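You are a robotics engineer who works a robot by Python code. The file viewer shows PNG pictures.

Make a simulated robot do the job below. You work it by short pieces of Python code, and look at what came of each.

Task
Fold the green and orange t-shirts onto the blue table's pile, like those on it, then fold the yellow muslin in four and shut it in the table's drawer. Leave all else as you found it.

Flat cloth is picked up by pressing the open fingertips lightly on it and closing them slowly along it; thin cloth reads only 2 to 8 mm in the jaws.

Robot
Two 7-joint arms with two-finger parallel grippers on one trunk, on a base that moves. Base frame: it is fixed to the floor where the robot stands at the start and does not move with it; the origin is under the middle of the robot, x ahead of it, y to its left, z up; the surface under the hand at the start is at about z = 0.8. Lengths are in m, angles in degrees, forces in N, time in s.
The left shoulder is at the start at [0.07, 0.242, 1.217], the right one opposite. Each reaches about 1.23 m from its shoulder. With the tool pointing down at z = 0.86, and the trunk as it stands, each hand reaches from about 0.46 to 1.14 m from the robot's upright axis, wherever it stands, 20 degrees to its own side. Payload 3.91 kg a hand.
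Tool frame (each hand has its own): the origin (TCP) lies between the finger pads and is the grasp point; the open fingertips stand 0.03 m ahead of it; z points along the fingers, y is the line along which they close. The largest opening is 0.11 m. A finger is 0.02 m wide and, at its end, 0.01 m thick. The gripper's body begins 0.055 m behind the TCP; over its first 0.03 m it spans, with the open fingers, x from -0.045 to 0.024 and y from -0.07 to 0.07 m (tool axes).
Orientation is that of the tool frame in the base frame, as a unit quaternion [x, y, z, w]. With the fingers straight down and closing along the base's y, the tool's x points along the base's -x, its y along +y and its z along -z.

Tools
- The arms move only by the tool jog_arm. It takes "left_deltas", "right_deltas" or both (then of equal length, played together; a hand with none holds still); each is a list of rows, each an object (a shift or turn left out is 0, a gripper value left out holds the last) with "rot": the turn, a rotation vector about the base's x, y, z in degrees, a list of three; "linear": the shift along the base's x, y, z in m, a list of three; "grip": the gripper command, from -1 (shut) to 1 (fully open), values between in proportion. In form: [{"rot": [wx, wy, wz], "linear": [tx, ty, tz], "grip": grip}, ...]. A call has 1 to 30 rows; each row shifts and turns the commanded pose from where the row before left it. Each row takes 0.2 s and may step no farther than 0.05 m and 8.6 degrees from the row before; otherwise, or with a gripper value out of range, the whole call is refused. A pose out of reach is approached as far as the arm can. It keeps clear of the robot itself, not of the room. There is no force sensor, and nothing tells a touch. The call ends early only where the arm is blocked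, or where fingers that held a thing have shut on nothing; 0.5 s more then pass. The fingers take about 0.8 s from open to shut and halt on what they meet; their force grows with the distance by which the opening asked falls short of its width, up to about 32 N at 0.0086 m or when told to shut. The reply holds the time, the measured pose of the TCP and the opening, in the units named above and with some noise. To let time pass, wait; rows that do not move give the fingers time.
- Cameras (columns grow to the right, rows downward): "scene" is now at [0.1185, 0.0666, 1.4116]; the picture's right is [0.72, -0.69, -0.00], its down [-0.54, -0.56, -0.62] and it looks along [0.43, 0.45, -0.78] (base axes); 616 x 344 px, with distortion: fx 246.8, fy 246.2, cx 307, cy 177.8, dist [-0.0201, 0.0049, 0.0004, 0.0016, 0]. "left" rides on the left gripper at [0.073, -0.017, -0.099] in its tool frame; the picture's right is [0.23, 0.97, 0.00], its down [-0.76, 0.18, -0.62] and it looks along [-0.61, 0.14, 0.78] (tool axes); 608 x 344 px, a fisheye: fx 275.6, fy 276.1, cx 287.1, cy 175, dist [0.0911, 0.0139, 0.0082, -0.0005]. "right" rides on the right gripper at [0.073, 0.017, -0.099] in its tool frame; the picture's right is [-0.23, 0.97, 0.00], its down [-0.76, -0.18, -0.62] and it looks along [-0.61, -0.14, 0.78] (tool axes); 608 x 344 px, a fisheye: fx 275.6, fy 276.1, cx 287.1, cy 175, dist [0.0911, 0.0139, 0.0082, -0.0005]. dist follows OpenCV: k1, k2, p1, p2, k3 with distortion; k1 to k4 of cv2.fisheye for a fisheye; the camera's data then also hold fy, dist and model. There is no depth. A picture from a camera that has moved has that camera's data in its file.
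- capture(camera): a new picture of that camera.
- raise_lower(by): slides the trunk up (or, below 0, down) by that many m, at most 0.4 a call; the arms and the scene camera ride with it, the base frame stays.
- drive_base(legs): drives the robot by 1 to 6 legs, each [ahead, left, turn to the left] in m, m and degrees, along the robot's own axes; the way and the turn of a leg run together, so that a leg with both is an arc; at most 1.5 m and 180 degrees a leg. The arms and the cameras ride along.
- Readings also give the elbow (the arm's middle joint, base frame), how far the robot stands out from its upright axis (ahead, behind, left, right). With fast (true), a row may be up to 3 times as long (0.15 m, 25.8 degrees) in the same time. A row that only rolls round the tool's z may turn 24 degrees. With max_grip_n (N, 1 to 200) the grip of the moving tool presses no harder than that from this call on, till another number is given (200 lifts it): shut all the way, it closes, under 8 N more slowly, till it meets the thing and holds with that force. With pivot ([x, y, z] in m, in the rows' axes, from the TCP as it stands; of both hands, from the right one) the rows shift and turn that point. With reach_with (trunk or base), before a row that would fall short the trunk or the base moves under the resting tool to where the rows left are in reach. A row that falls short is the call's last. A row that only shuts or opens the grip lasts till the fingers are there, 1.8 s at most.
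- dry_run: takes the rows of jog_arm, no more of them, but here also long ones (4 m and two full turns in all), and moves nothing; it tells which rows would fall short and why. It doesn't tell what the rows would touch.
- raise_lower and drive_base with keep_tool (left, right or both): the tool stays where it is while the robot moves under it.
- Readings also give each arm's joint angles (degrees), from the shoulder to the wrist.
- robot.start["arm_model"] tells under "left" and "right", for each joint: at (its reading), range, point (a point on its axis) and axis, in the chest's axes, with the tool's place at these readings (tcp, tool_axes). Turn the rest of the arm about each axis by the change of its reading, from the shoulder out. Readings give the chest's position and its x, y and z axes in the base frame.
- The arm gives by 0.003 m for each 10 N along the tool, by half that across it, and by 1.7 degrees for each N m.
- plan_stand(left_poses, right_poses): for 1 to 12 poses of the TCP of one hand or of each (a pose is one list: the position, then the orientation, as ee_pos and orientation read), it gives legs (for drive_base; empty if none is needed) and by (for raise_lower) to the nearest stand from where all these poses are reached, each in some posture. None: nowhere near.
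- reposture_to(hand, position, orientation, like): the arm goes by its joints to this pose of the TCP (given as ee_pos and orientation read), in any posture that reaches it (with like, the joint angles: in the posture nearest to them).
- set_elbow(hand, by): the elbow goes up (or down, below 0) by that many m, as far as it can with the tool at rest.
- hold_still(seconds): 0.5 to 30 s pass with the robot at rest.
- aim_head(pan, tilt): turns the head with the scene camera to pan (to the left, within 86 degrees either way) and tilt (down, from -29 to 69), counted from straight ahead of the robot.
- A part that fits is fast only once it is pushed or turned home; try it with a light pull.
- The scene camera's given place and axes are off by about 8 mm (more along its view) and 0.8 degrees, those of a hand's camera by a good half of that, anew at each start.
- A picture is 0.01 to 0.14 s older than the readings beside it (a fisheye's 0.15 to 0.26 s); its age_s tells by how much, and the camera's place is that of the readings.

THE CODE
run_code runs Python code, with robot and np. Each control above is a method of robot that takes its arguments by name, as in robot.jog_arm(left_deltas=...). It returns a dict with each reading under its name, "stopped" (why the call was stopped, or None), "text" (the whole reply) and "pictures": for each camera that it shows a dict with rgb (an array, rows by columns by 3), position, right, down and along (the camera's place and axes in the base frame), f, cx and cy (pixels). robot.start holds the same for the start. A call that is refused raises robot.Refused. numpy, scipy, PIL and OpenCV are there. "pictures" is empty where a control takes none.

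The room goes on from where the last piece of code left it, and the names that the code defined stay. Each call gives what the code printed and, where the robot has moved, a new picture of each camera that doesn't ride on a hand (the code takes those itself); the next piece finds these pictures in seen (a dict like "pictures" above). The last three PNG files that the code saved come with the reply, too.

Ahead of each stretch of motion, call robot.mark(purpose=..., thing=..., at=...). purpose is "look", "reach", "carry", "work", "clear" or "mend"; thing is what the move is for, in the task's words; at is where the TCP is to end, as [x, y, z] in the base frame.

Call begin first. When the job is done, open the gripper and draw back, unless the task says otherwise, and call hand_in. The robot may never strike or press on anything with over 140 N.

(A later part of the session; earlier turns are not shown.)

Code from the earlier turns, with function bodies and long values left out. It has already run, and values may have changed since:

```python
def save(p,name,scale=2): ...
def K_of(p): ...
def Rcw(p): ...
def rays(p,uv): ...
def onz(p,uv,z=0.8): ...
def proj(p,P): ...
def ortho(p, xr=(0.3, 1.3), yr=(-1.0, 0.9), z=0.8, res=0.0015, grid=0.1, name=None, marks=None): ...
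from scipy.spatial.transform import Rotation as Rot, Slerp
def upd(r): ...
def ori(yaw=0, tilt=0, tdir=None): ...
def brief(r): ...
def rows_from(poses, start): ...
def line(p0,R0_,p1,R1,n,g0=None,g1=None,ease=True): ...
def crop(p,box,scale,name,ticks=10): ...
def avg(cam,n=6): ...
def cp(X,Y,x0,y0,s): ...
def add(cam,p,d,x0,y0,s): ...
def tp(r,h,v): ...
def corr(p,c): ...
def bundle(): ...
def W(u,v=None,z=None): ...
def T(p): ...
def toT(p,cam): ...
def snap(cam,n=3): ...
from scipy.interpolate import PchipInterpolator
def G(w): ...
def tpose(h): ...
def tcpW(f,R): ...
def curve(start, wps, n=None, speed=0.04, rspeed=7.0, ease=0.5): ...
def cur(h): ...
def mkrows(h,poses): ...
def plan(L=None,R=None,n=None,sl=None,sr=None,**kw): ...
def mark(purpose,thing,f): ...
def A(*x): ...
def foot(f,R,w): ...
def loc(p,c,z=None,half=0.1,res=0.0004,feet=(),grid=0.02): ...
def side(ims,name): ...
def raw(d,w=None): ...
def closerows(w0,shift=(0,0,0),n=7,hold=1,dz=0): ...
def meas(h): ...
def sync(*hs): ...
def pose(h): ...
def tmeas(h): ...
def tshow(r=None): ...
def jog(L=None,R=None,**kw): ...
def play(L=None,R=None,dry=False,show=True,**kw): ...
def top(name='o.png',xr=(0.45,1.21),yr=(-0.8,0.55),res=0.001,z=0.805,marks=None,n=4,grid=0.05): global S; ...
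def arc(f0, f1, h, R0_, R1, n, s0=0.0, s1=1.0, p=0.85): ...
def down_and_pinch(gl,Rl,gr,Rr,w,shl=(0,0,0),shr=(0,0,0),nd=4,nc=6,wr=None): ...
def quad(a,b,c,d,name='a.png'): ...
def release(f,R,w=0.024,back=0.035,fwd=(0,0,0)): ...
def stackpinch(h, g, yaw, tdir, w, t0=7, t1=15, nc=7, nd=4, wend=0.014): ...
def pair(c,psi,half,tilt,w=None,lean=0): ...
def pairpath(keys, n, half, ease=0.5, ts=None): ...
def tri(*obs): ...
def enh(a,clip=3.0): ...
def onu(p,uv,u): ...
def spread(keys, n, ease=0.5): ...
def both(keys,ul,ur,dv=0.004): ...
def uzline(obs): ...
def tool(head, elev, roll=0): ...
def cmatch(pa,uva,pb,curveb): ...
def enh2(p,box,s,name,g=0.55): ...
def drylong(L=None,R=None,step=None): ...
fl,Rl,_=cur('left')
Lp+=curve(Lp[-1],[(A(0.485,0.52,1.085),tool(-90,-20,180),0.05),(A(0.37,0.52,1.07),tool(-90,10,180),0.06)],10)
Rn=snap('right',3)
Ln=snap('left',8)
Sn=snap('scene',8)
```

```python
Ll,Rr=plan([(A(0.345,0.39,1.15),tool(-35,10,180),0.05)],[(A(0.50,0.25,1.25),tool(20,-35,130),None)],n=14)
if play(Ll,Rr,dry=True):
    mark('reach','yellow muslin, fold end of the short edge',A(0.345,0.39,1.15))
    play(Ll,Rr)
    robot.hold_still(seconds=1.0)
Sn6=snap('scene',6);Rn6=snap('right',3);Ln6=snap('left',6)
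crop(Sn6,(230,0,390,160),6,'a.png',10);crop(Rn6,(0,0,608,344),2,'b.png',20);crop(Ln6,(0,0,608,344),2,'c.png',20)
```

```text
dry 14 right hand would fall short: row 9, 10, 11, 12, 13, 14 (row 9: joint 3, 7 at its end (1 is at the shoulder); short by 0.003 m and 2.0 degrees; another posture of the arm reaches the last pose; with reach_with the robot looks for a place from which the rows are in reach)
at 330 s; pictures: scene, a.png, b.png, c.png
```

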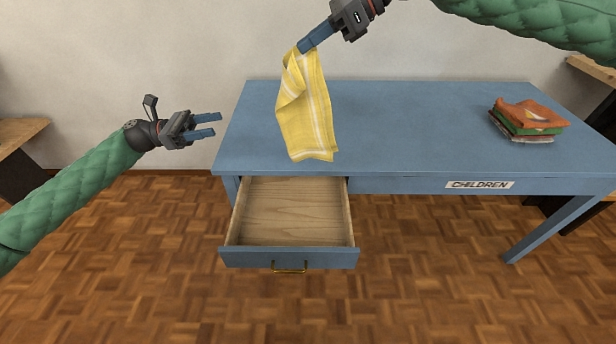

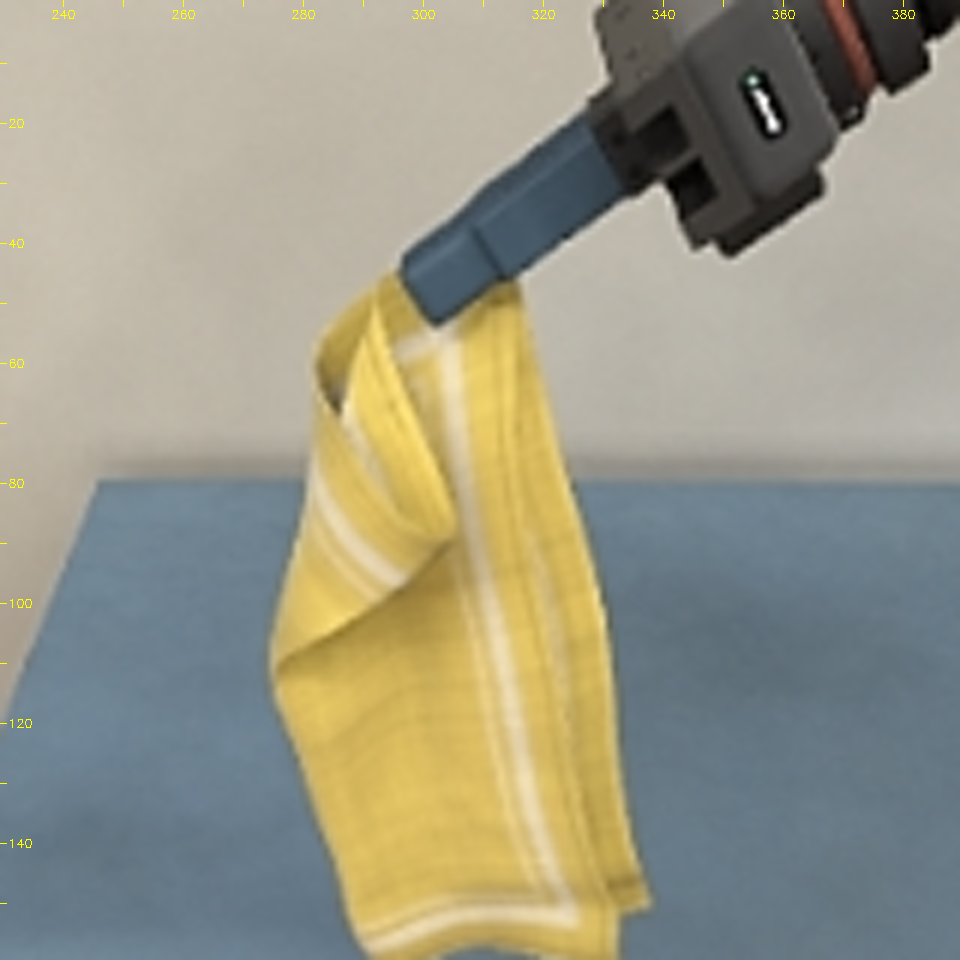

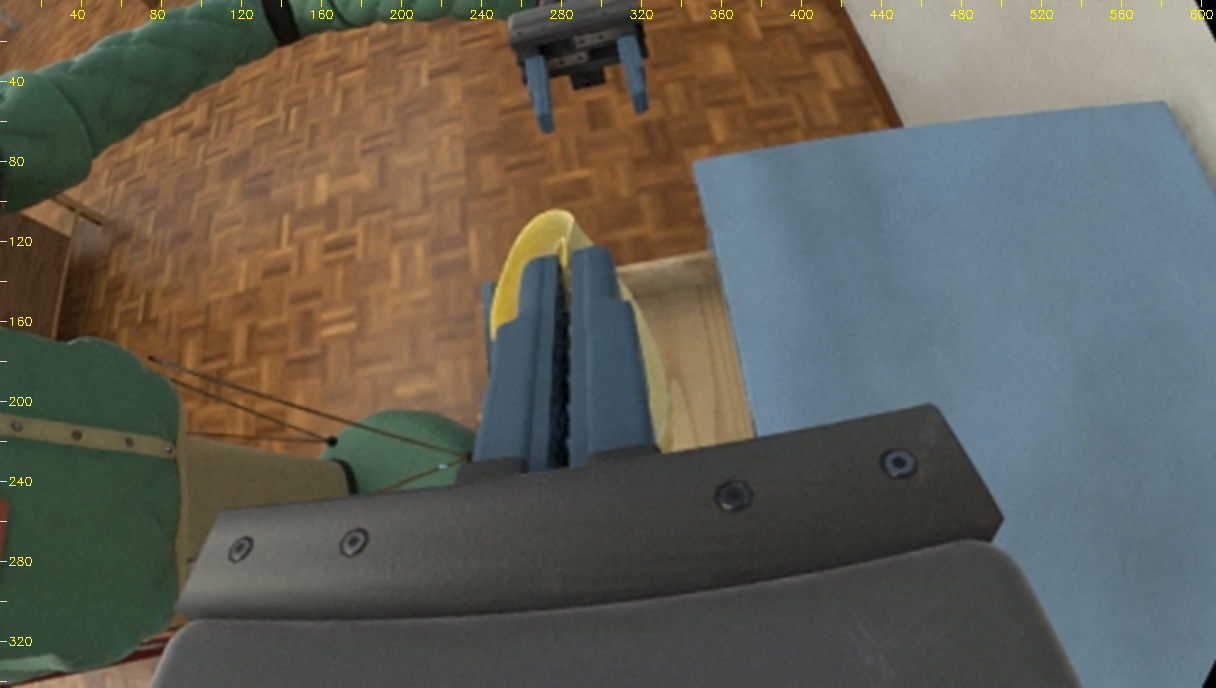

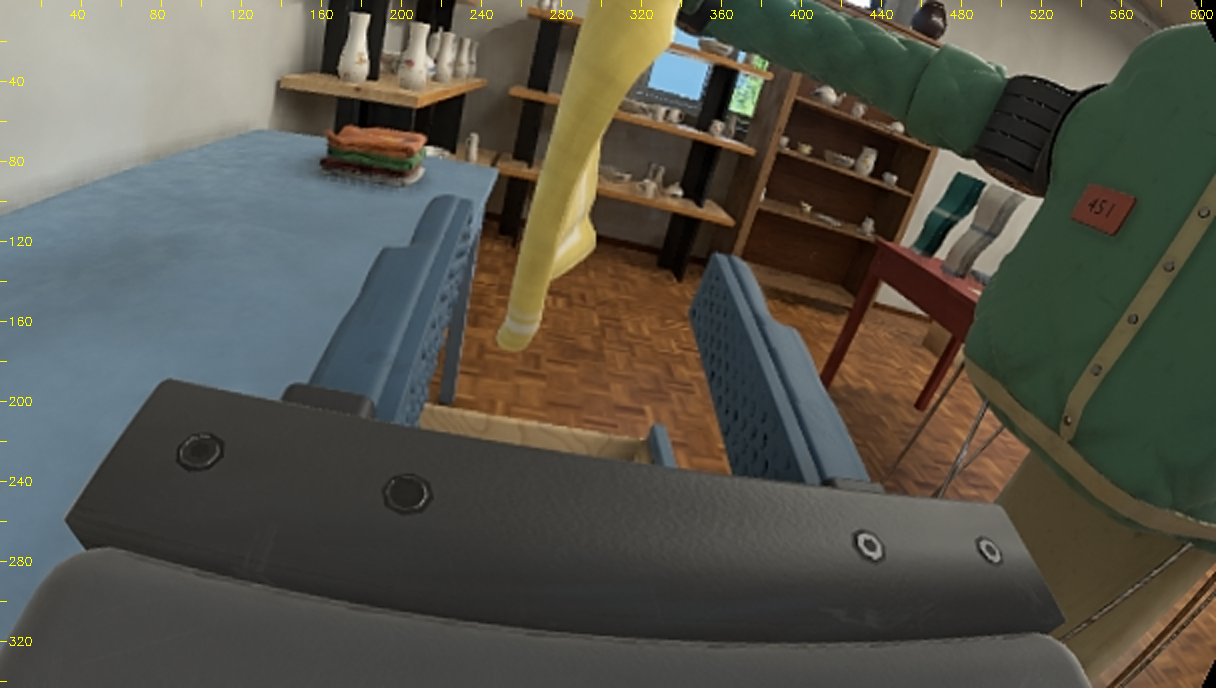

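```python
Ll,Rr=plan([(A(0.335,0.39,1.15),tool(-35,10,180),0.05)],[(A(0.47,0.28,1.25),tool(60,-35,135),None),(A(0.49,0.25,1.25),tool(28,-35,110),None)],n=14)
if play(Ll,Rr,dry=True):
    mark('reach','yellow muslin, fold end of the short edge',A(0.335,0.39,1.15))
    play(Ll,Rr)
    robot.hold_still(seconds=1.0)
    Sn6=snap('scene',6);Rn6=snap('right',3);Ln6=snap('left',6)
    crop(Sn6,(230,0,390,160),6,'a.png',10);crop(Rn6,(0,0,608,344),2,'b.png',20);crop(Ln6,(0,0,608,344),2,'c.png',20)
```

```text
dry 14 every row is in reach
t 334.3 stopped None
  left tip [0.3337 0.3892 1.151 ] off mm [-1.3 -0.8  1. ] deg 0.2 z [ 0.81 -0.57  0.18] y [-0.58 -0.82  0.  ] w 0.0513 q [57, 61, -71, 144, 155, 44, 91] elb [0.02 0.99 1.07]
  right tip [0.4896 0.2493 1.2499] off mm [-0.4 -0.7 -0.1] deg 0.3 z [ 0.72  0.38 -0.58] y [ 0.64 -0.05  0.77] w 0.0022 q [110, 46, -94, 121, 62, -57, 170] elb [ 0.16 -0.31  1.36]
at 336 s; pictures: scene, a.png, b.png, c.png
```

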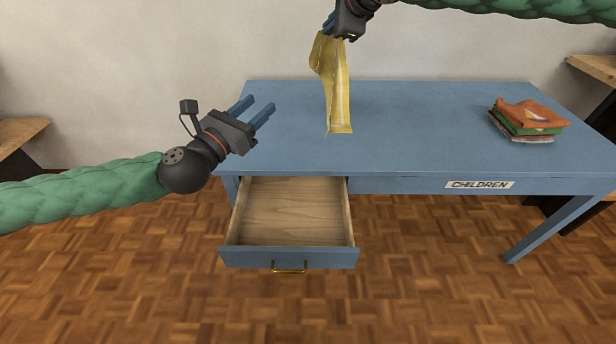

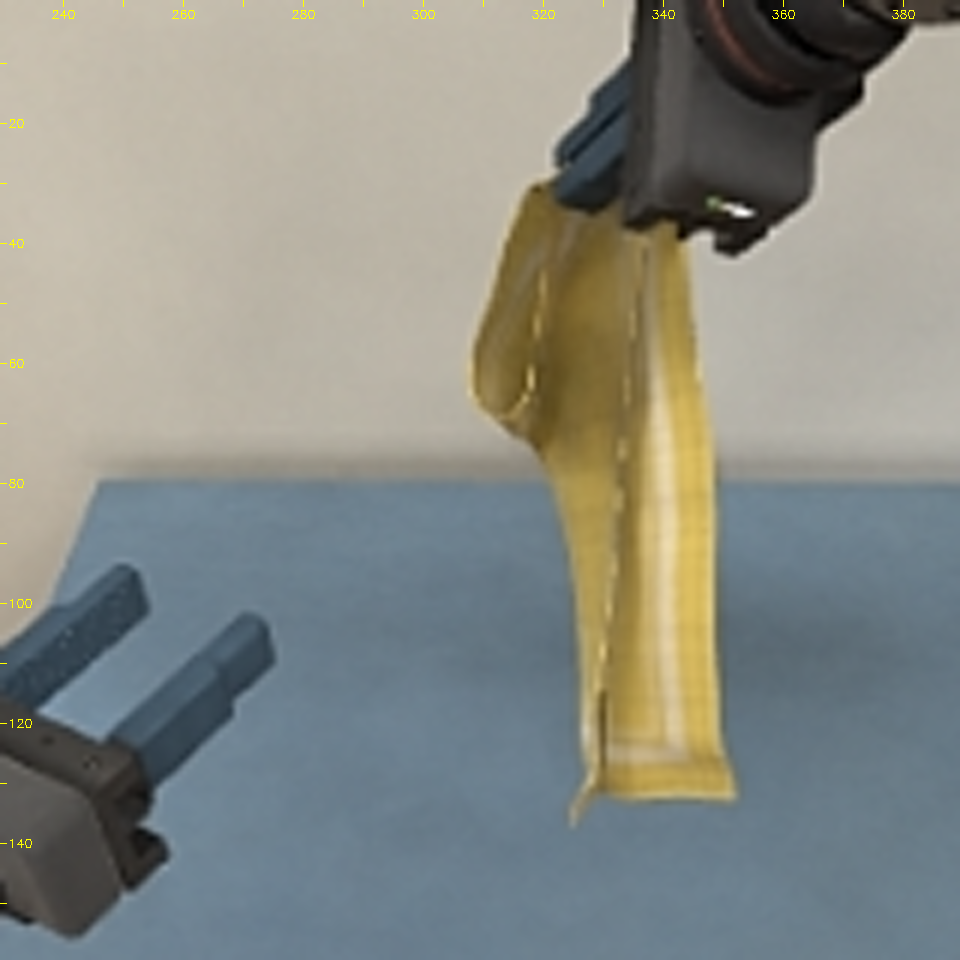

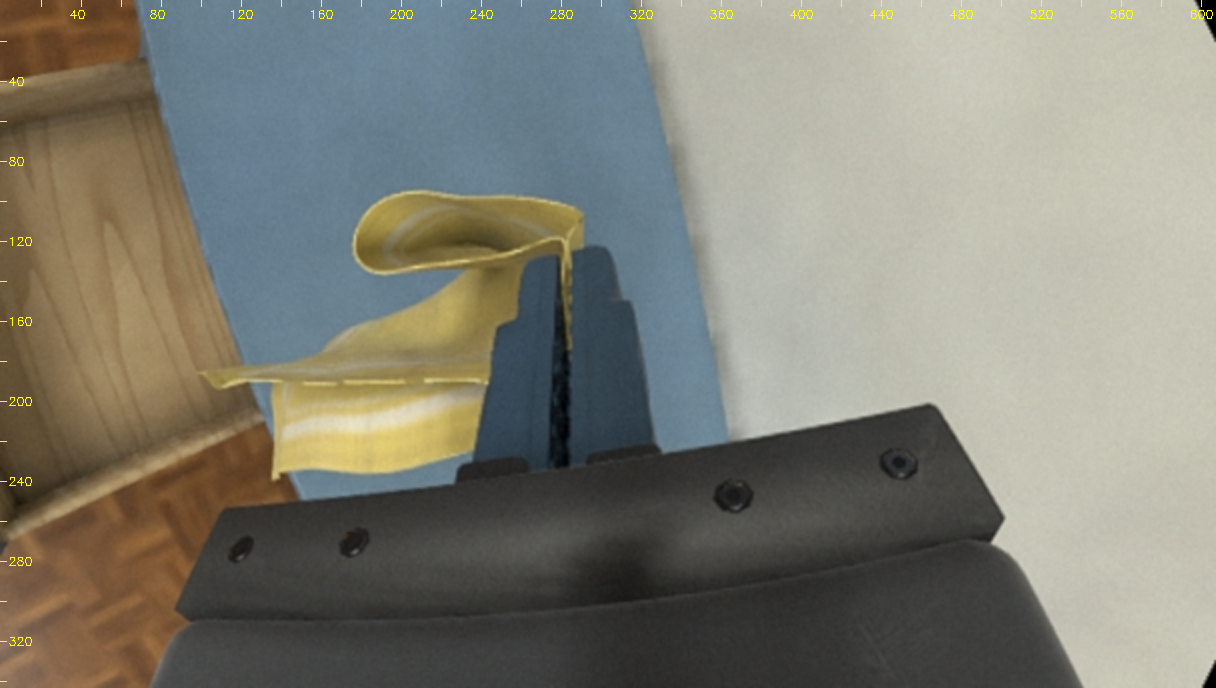

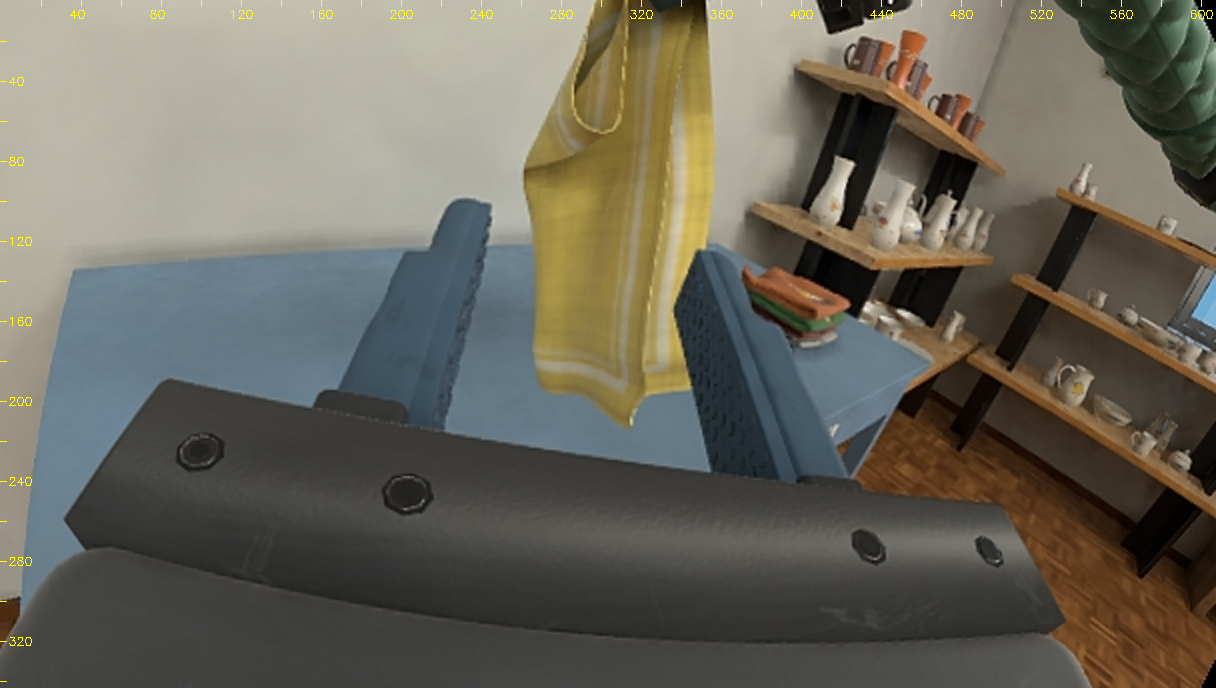

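```python
Rn6=snap('right',8)
crop(Ln6,(250,0,360,110),9,'a.png',5);crop(Rn6,(165,80,305,190),7,'b.png',5)
print('M',tri((Ln6,(301,65)),(Rn6,(176.5,122)),(Sn6,(314,69.5))))
Ledge1=[(301,65),(294,63),(288,55),(286.5,45),(289,32),(295,15),(299,2)]
Ledge2=[(301,65),(307,62),(310.5,52),(310.5,35),(311,20),(313,2)]
pts=[]
for uv in [(282,102),(260,99),(240,97.5),(220,96),(205,95),(190,99),(180,109),(176.5,122)]:
    b=cmatch(Rn6,uv,Ln6,Ledge1);print('outer',uv,b[0],b[1],b[2].round(0));pts.append(b[1])
for uv in [(180,131),(190,136),(210,134),(235,131),(255,127),(275,120)]:
    b=cmatch(Rn6,uv,Ln6,Ledge2);print('inner',uv,b[0],b[1],b[2].round(0));pts.append(b[1])
print('crease',tri((Ln6,(262,86)),(Sn6,(320,75))))
```

```text
M (array([0.4676, 0.2763, 1.1676]), [1.2, 1.4, 0.9])
outer (282, 102) 4.0 [0.508  0.2682 1.2359] [299.   2.]
outer (260, 99) 0.0 [0.4968 0.2749 1.2316] [299.   4.]
outer (240, 97.5) 0.0 [0.4921 0.2795 1.2189] [295.  14.]
outer (220, 96) 0.0 [0.4882 0.2848 1.2031] [291.  28.]
outer (205, 95) 0.0 [0.4834 0.2889 1.1928] [288.  37.]
outer (190, 99) 0.0 [0.4782 0.2901 1.1795] [287.  50.]
outer (180, 109) 0.2 [0.4726 0.2858 1.1703] [291.  60.]
outer (176.5, 122) 0.0 [0.4684 0.2776 1.167 ] [299.  64.]
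inner (180, 131) 0.0 [0.468  0.2706 1.1692] [304.  63.]
inner (190, 136) 0.0 [0.4748 0.2649 1.1682] [304.  63.]
inner (210, 134) 0.0 [0.4766 0.2626 1.1959] [310.  39.]
inner (235, 131) 0.0 [0.4852 0.2601 1.2131] [311.  24.]
inner (255, 127) 0.2 [0.4896 0.2595 1.2286] [312.  10.]
inner (275, 120) 4.6 [0.4952 0.259  1.2393] [313.   2.]
crease (array([0.5587, 0.2559, 1.1164]), [2.1, 2.1])
at 336 s; pictures: a.png, b.png
```

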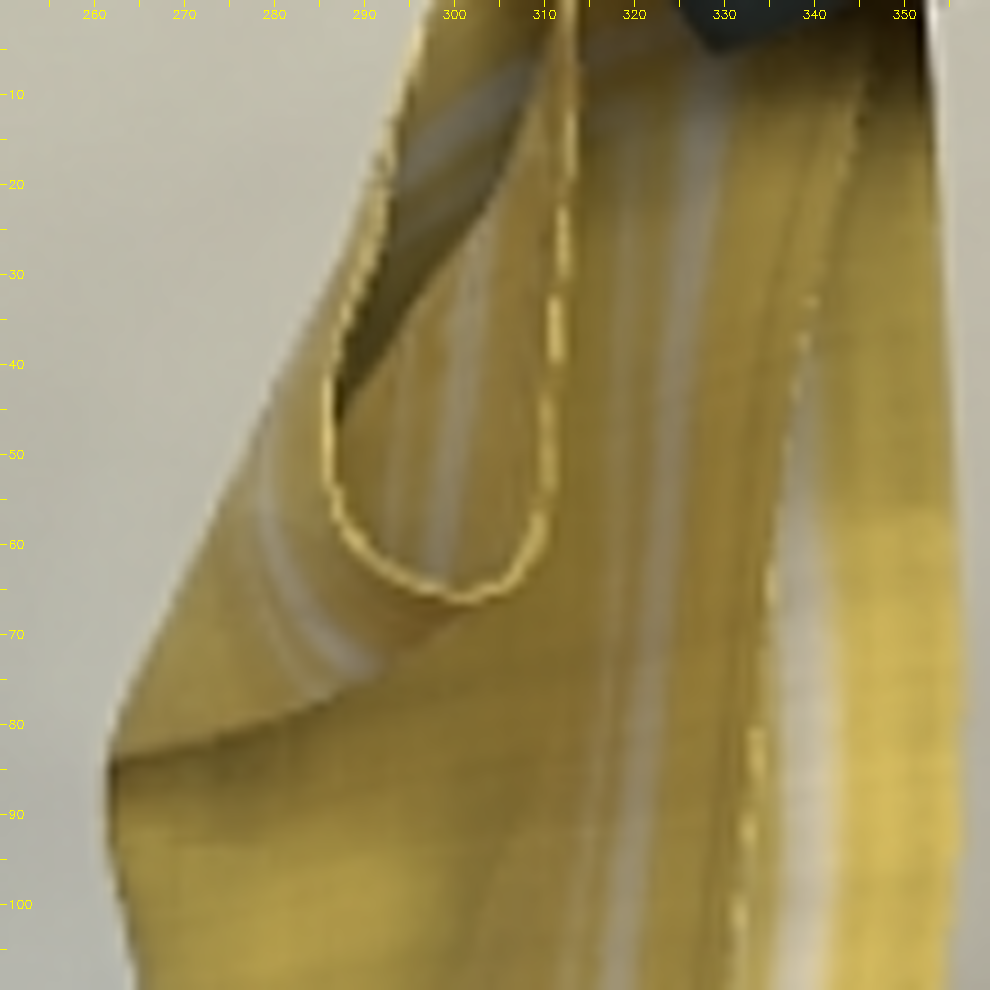

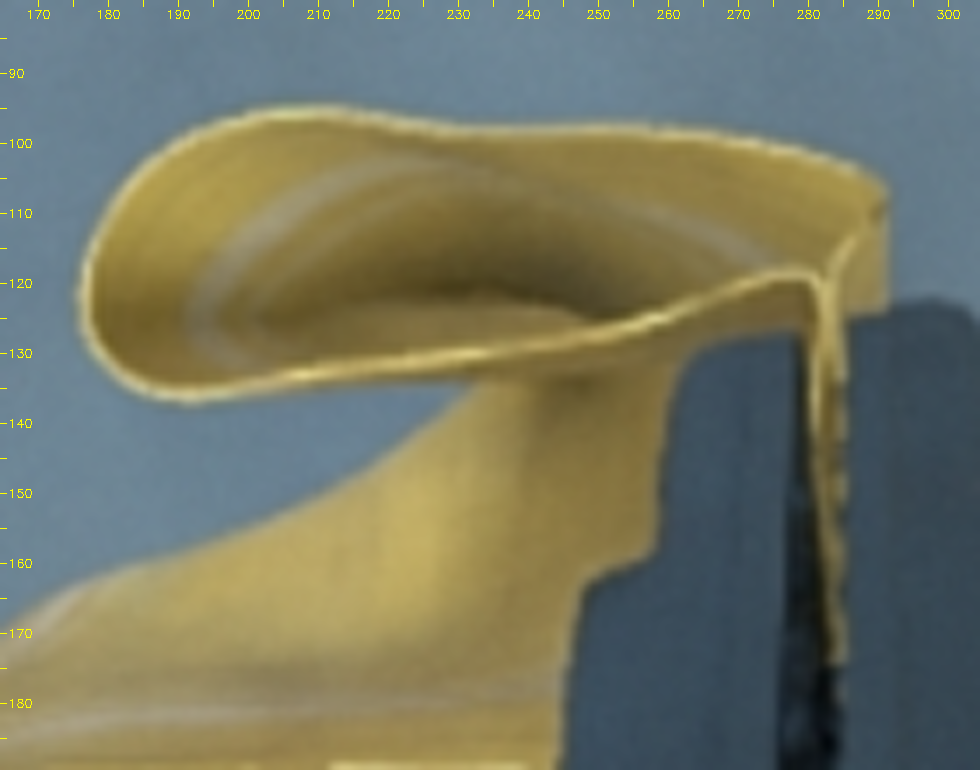

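```python
def hand_pts(h,f,R,w=0.0):
    P=[]
    for z in (-0.085,-0.10,-0.115,-0.13):
        for x in np.linspace(-0.045,0.024,6):
            for y in np.linspace(-0.07,0.07,11):
                if z>-0.12 or abs(y)<0.05: P.append((x,y,z))
    for z in np.linspace(-0.085,0,10):
        for x in (-0.011,0.011):
            for s in (-1,1): P.append((x,s*(w/2+0.01+0.008*(z<-0.025)),z))
    cy=-0.017 if h=='left' else 0.017
    for dx in (-0.018,0,0.022):
        for dy in (-0.022,0,0.022):
            for dz in (-0.025,0,0.012): P.append((0.073+dx,cy+dy,-0.129+dz))
    for z in (-0.14,-0.165,-0.19,-0.21):
        for a in np.linspace(0,2*np.pi,12,endpoint=False): P.append((0.045*np.cos(a),0.045*np.sin(a),z))
    return np.array(f)+R.apply(P)
from scipy.spatial import cKDTree
def gap(l,r):
    return float(cKDTree(hand_pts('left',l[0],l[1],l[2] or 0)).query(hand_pts('right',r[0],r[1],r[2] or 0))[0].min())
Mp=A(0.469,0.278,1.168)
Rm=tool(-20,8,202)
gm=Mp+Rm.apply([0.005,0.001,0.032])
print(gm.round(3))
for P in pts: print(Rm.inv().apply(P-gm).round(3))
Ll=curve(cur('left'),[(gm-Rm.apply([0,0,0.075]),Rm,0.055),(gm,Rm,0.052)],8)
print([round(gap(l,cur('right')),3) for l in Ll])
play(Ll,None,dry=True)
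```

```text
[0.497 0.265 1.177]
[ 0.051 -0.028  0.017]
[ 0.047 -0.029  0.004]
[ 0.036 -0.027 -0.004]
[ 0.02  -0.025 -0.012]
[ 0.011 -0.024 -0.019]
[-0.    -0.018 -0.026]
[-0.006 -0.01  -0.031]
[-0.006 -0.    -0.033]
[-0.001  0.005 -0.03 ]
[-0.002  0.009 -0.022]
[ 0.023  0.    -0.016]
[ 0.038 -0.006 -0.005]
[ 0.051 -0.013  0.002]
[ 0.06  -0.018  0.009]
[0.145, 0.125, 0.107, 0.096, 0.093, 0.078, 0.053, 0.032]
dry 8 every row is in reach
at 336 s; pictures: scene
```

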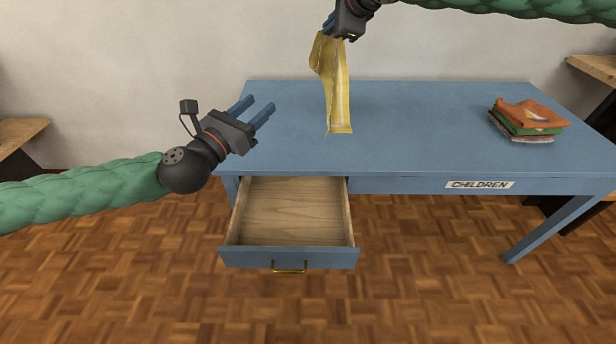

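```python
gm=Mp+Rm.apply([0.003,-0.007,0.031])
Ll=curve(cur('left'),[(gm-Rm.apply([0,0,0.075]),Rm,0.056),(gm,Rm,0.054)],9)
print([round(gap(l,cur('right')),3) for l in Ll])
mark('reach','yellow muslin, fold end of the short edge',gm)
play(Ll,None)
Sn7=snap('scene',4);Rn7=snap('right',4);Ln7=snap('left',4)
crop(Ln7,(180,0,420,240),4,'a.png',10);crop(Rn7,(100,30,330,230),4,'b.png',10);crop(Sn7,(230,0,390,160),5,'c.png',10)
```

```text
[0.148, 0.131, 0.115, 0.102, 0.096, 0.096, 0.077, 0.055, 0.038]
t 338.4 stopped None
  left tip [0.4978 0.2715 1.1777] off mm [-1.1 -1.3  0. ] deg 0.1 z [ 0.93 -0.34  0.14] y [-0.27 -0.89 -0.37] w 0.0543 q [73, 37, -79, 125, 163, 64, 63] elb [0.2  0.84 1.09]
  right tip [0.4899 0.2474 1.2497] off mm [-0.1 -2.6 -0.3] deg 0.3 z [ 0.72  0.38 -0.58] y [ 0.64 -0.05  0.77] w 0.0022 q [110, 46, -94, 121, 62, -57, 170] elb [ 0.16 -0.31  1.36]
at 338 s; pictures: scene, a.png, b.png, c.png
```

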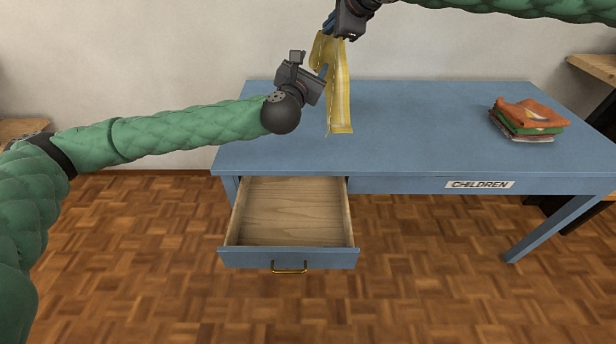

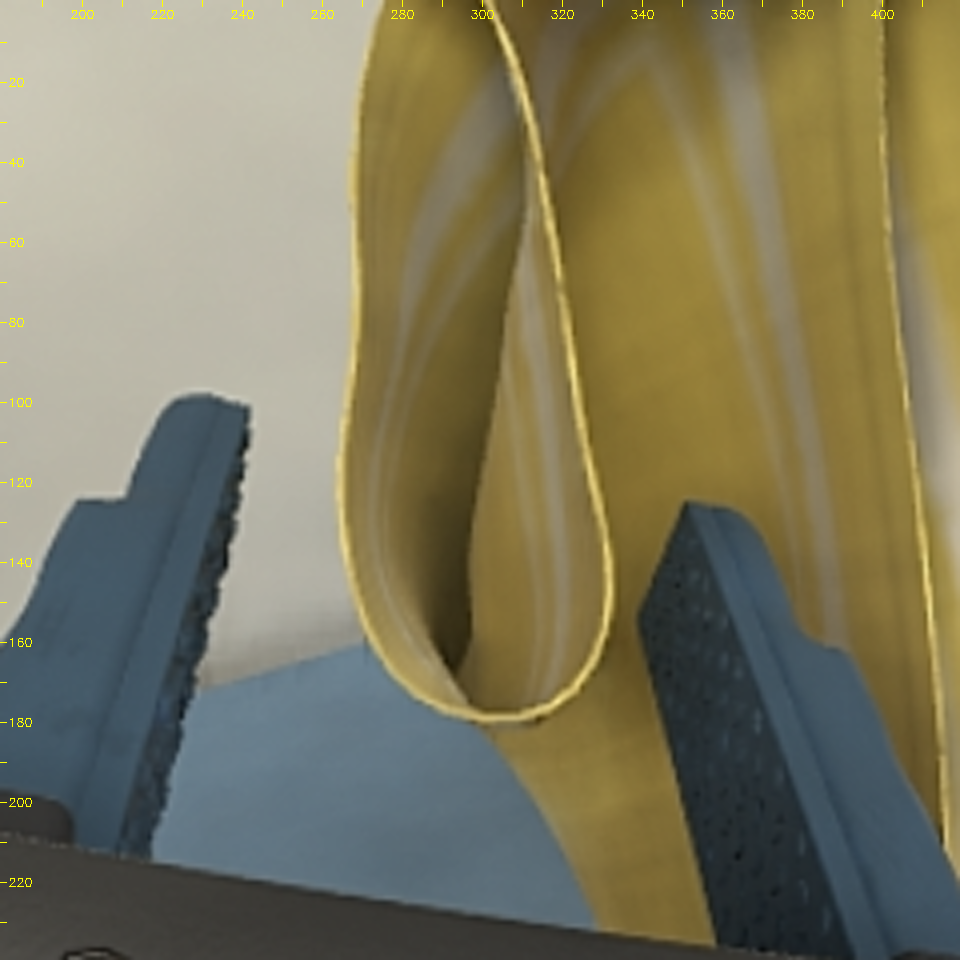

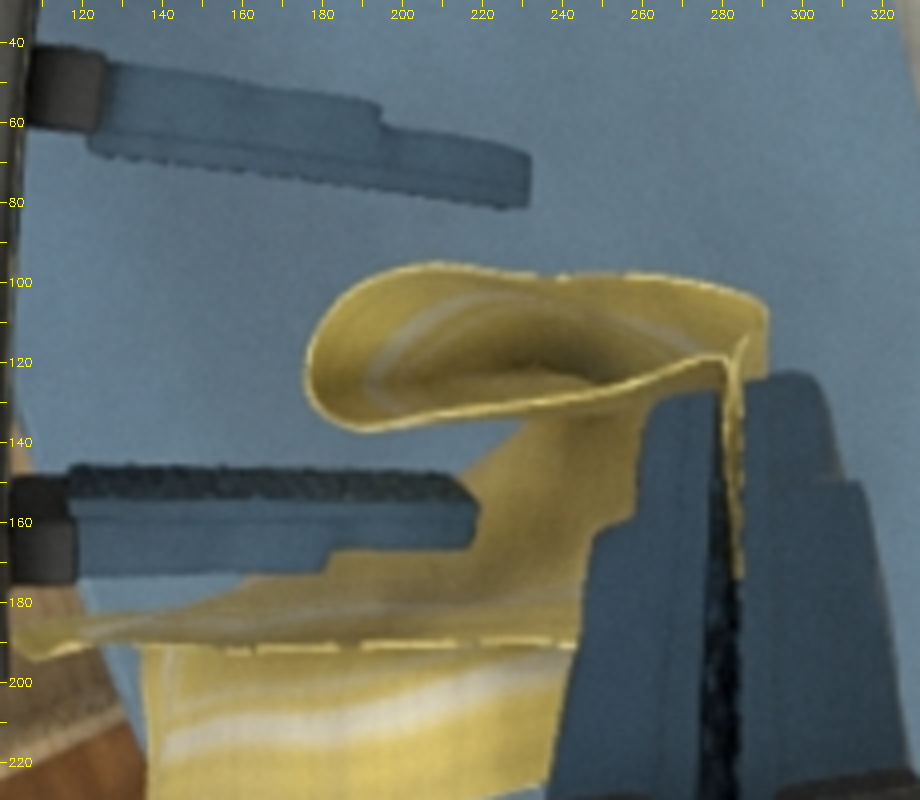

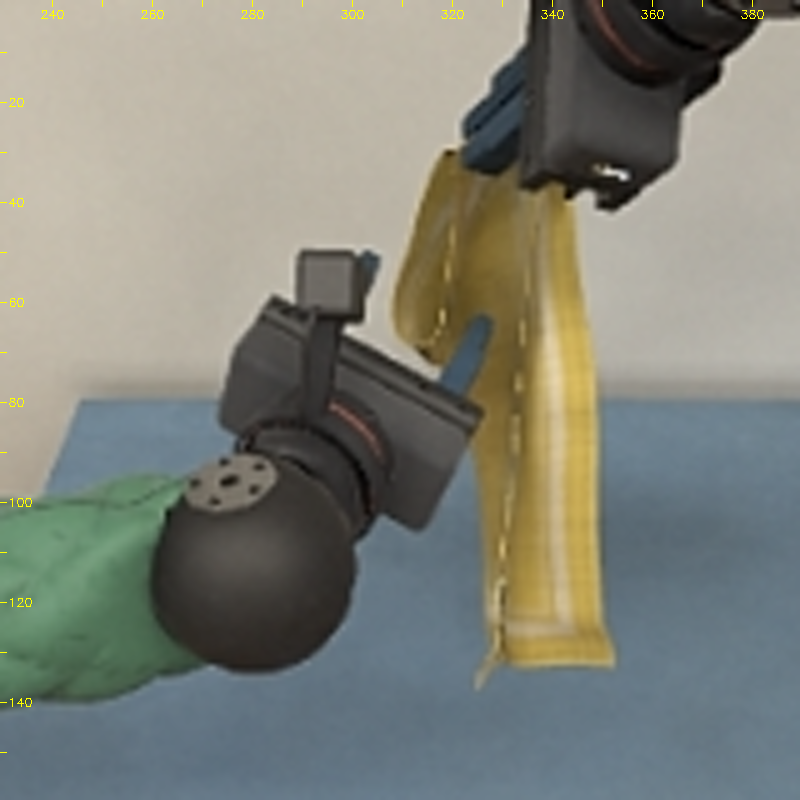

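```python
play([(gm,Rm,w) for w in (0.043,0.033,0.024,0.016,0.008,0.0,0.0,0.0)],None)
Sn7=snap('scene',4);Rn7=snap('right',4);Ln7=snap('left',4)
crop(Ln7,(180,0,420,240),4,'a.png',10);crop(Rn7,(100,30,330,230),4,'b.png',10);crop(Sn7,(230,0,390,160),5,'c.png',10)
```

```text
t 346.2 stopped None
  left tip [0.498  0.2718 1.1778] off mm [-1.  -1.   0.1] deg 0.4 z [ 0.93 -0.34  0.14] y [-0.27 -0.89 -0.38] w 0.0022 q [73, 37, -79, 125, 163, 64, 63] elb [0.2  0.84 1.09]
  right tip [0.4896 0.2477 1.2498] off mm [-0.4 -2.3 -0.2] deg 0.3 z [ 0.72  0.38 -0.58] y [ 0.64 -0.05  0.77] w 0.0022 q [110, 46, -94, 121, 62, -57, 170] elb [ 0.16 -0.31  1.36]
at 346 s; pictures: scene, a.png, b.png, c.png
```

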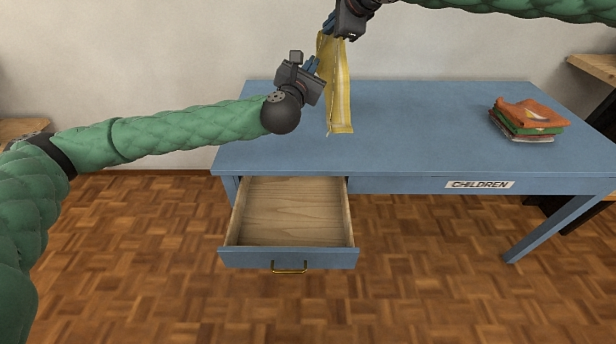

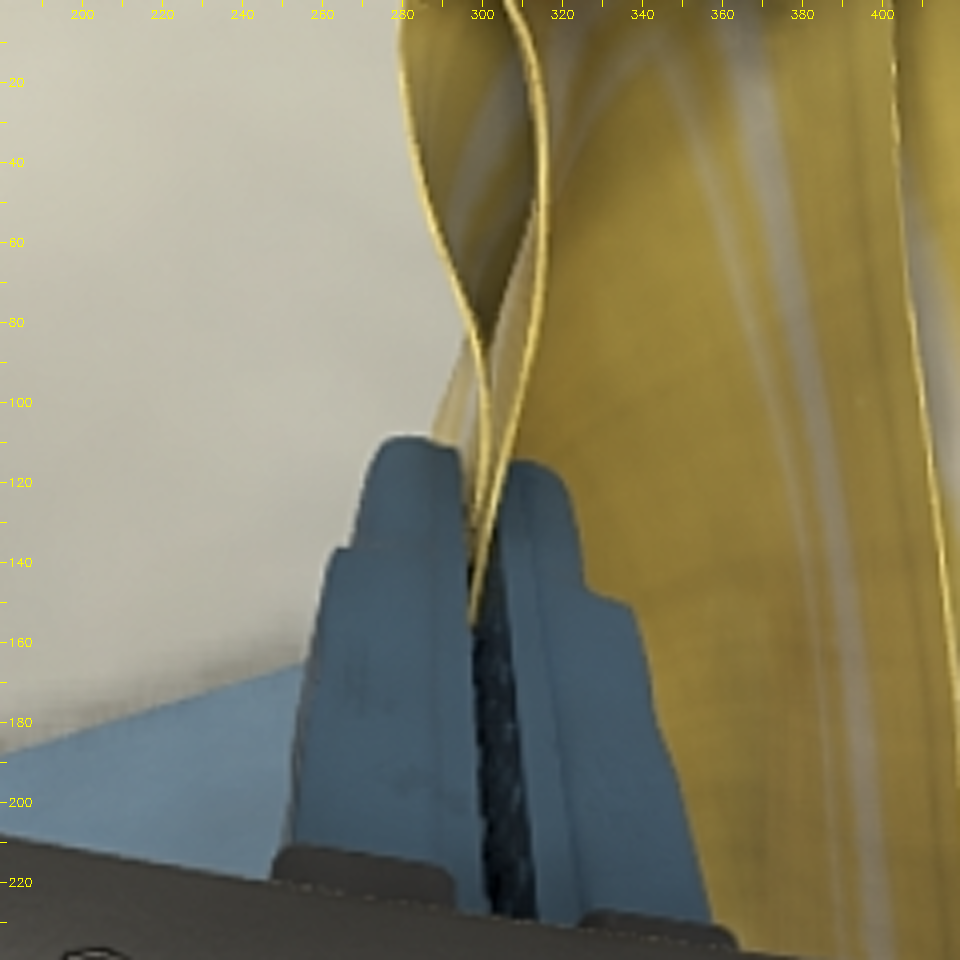

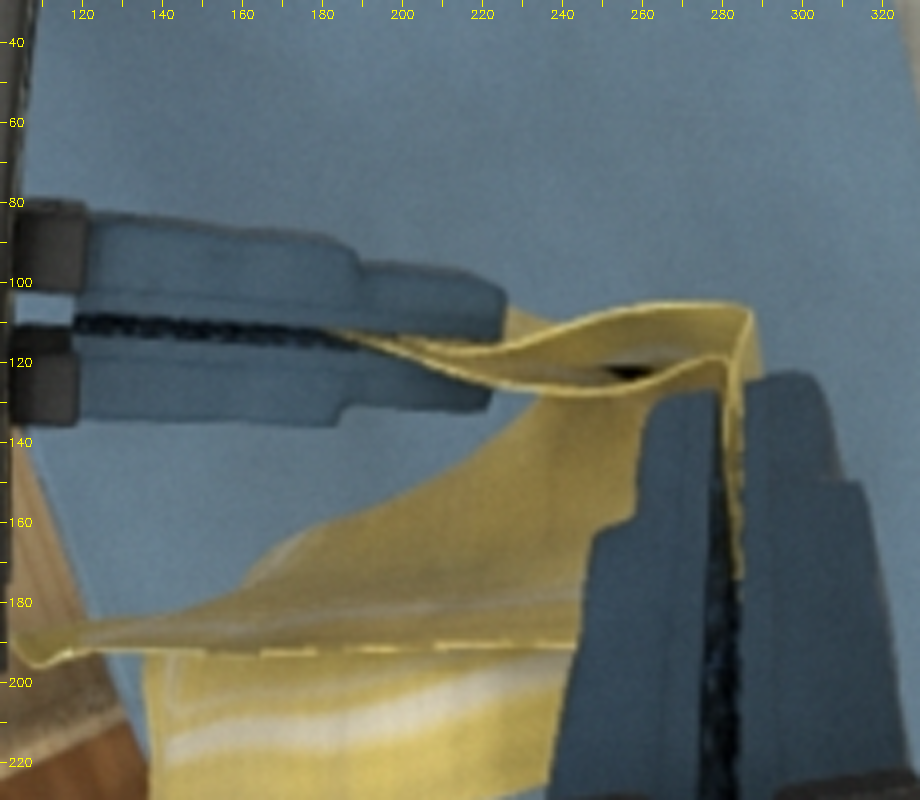

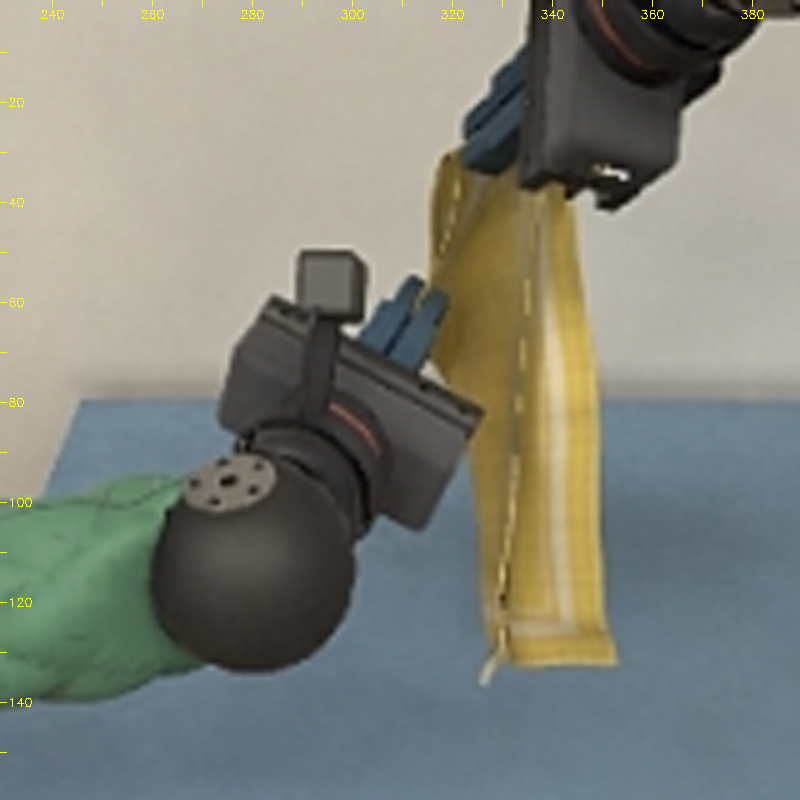

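```python
RW=[(A(0.46,0.275,1.225),tool(55,-35,135)),(A(0.41,0.295,1.18),tool(78,-38,162)),(A(0.36,0.305,1.13),tool(90,-42,180))]
LWr=[(A(0.003,0.042,-0.062),tool(-65,5,190)),(A(0,0.062,-0.042),tool(-92,-18,180)),(A(0,0.076,-0.008),tool(-90,-57,180))]
def both(sl,sr,LW,RW,n,ts=None,ease=0.5):
    # both hands through waypoints reached at the same times
    ts=np.r_[0,ts] if ts is not None else np.arange(len(LW)+1.)
    s=np.arange(1,n+1)/n; s=(1-ease*.5)*s+ease*.5*(.5-.5*np.cos(np.pi*s)); s=np.clip(s*ts[-1],0,ts[-1])
    out=[]
    for st,Wp in [(sl,LW),(sr,RW)]:
        P=PchipInterpolator(ts,np.array([st[0]]+[w[0] for w in Wp]))(s);Rs=Slerp(ts,Rot.concatenate([st[1]]+[w[1] for w in Wp]))(s)
        out.append([(P[i],Rs[i],None) for i in range(n)])
    return out
LW=[(r[0]+l[0],l[1]) for l,r in zip(LWr,RW)]
Ll,Rr=both(cur('left'),cur('right'),LW,RW,22)
print([round(float(np.linalg.norm(a[0]-b[0])),3) for a,b in zip(Ll,Rr)])
print([round(gap(a,b),3) for a,b in zip(Ll,Rr)])
play(Ll,Rr,dry=True)
```

```text
[0.076, 0.076, 0.076, 0.076, 0.075, 0.075, 0.075, 0.075, 0.075, 0.075, 0.075, 0.075, 0.075, 0.075, 0.075, 0.075, 0.075, 0.075, 0.075, 0.075, 0.076, 0.076]
[0.054, 0.059, 0.058, 0.058, 0.059, 0.059, 0.06, 0.061, 0.061, 0.062, 0.062, 0.063, 0.063, 0.064, 0.063, 0.062, 0.062, 0.061, 0.061, 0.06, 0.06, 0.06]
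dry 22 every row is in reach
at 346 s; pictures: scene
```

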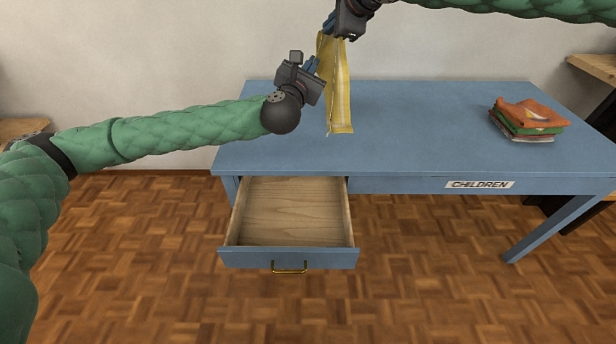

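```python
mark('work','yellow muslin, spread the half-folded strip',A(0.36,0.345,1.125))
play(Ll,Rr)
Sn8=snap('scene',6);Rn8=snap('right',4);Ln8=snap('left',4)
crop(Sn8,(220,40,380,260),4,'a.png',10);crop(Rn8,(130,0,450,260),3,'b.png',10);crop(Ln8,(130,0,450,260),3,'c.png',10)
```

```text
t 351.2 stopped None
  left tip [0.3582 0.3809 1.122 ] off mm [-1.8 -0.1 -0. ] deg 0.3 z [ 0.   -0.55 -0.84] y [-1.  0. -0.] w 0.0022 q [108, 52, -100, 120, 116, -58, 152] elb [0.11 0.94 1.32]
  right tip [0.3591 0.3047 1.1303] off mm [-0.9 -0.3  0.3] deg 0.4 z [ 0.    0.75 -0.67] y [ 1. -0.  0.] w 0.0022 q [96, 49, -89, 121, 113, -47, 156] elb [ 0.16 -0.32  1.26]
at 352 s; pictures: scene, a.png, b.png, c.png
```

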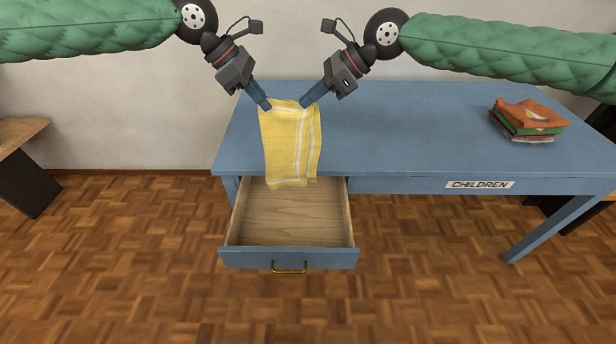

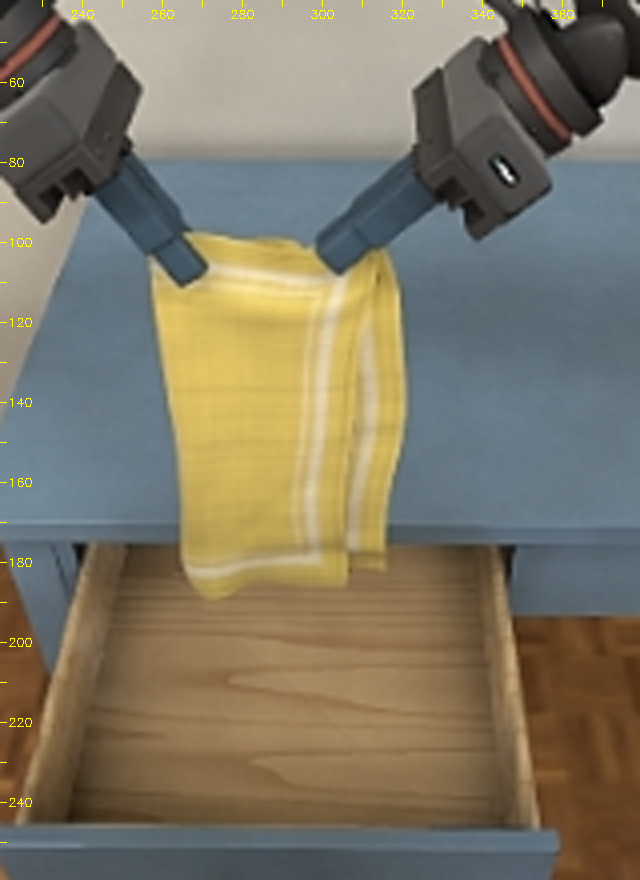

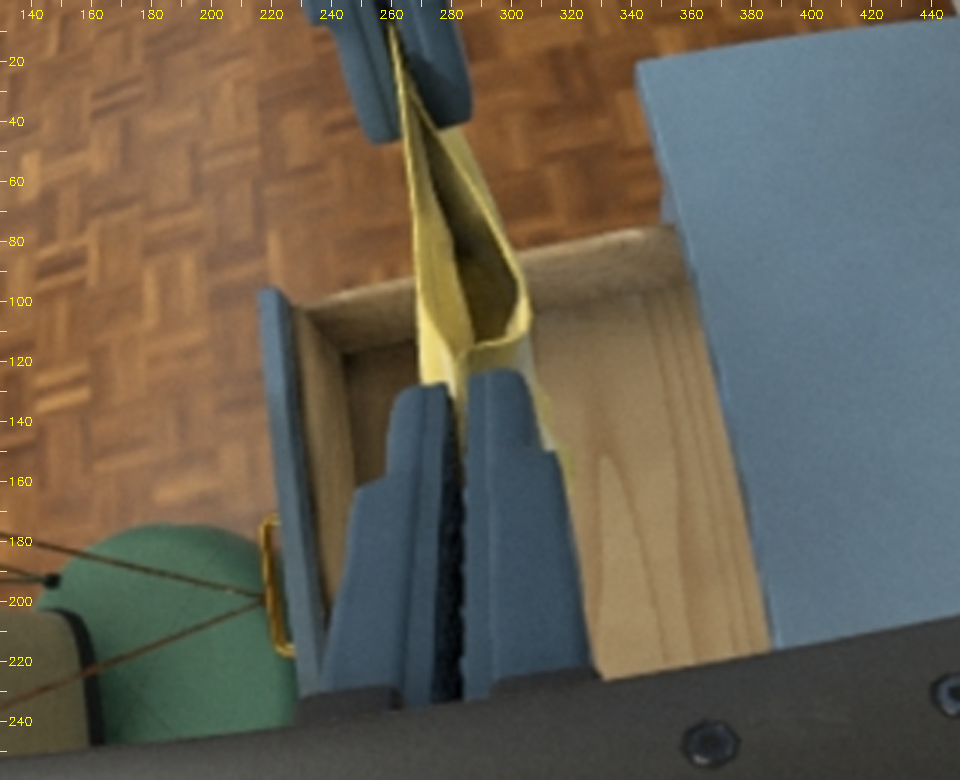

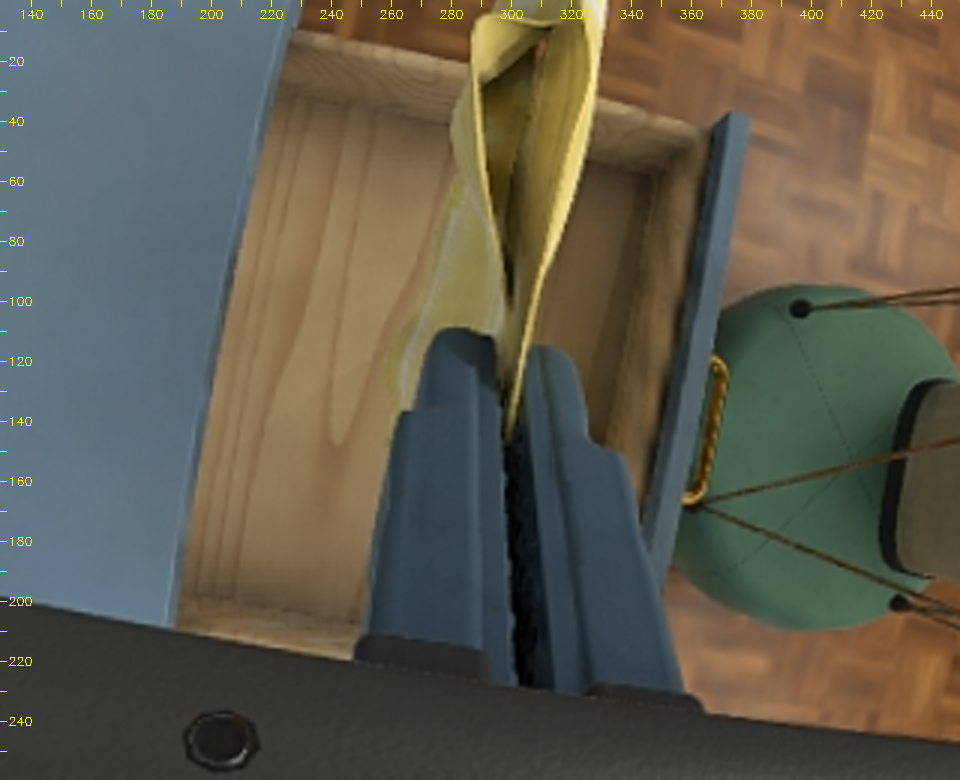

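```python
for nm,uv in [('near',(306,186)),('far',(316,182)),('fold',(265,181)),('foldlow',(272,189))]:
    print(nm,[onz(Sn8,[uv],z)[0].round(3) for z in (0.84,0.85)])
for nm,uv in [('M',(257,104)),('near top',(313,103)),('far top',(316.5,102)),('nearmid',(307,140)),('farmid',(321,140)),('foldmid',(262,140))]:
    print(nm,np.round(onu(Sn8,[uv],0.36),3))
Sn8=snap('scene',12)
crop(Sn8,(245,85,335,195),9,'a.png',5)
```

```text
near [array([0.366, 0.294, 0.84 ]), array([0.357, 0.294, 0.85 ])]
far [array([0.384, 0.262, 0.84 ]), array([0.374, 0.262, 0.85 ])]
fold [array([0.387, 0.427, 0.84 ]), array([0.377, 0.425, 0.85 ])]
foldlow [array([0.352, 0.401, 0.84 ]), array([0.344, 0.399, 0.85 ])]
M [[0.36  0.408 1.132]]
near top [[0.36  0.278 1.136]]
far top [[0.36  0.27  1.138]]
nearmid [[0.36  0.292 1.028]]
farmid [[0.36  0.255 1.029]]
foldmid [[0.36  0.409 1.028]]
at 352 s; pictures: a.png
```

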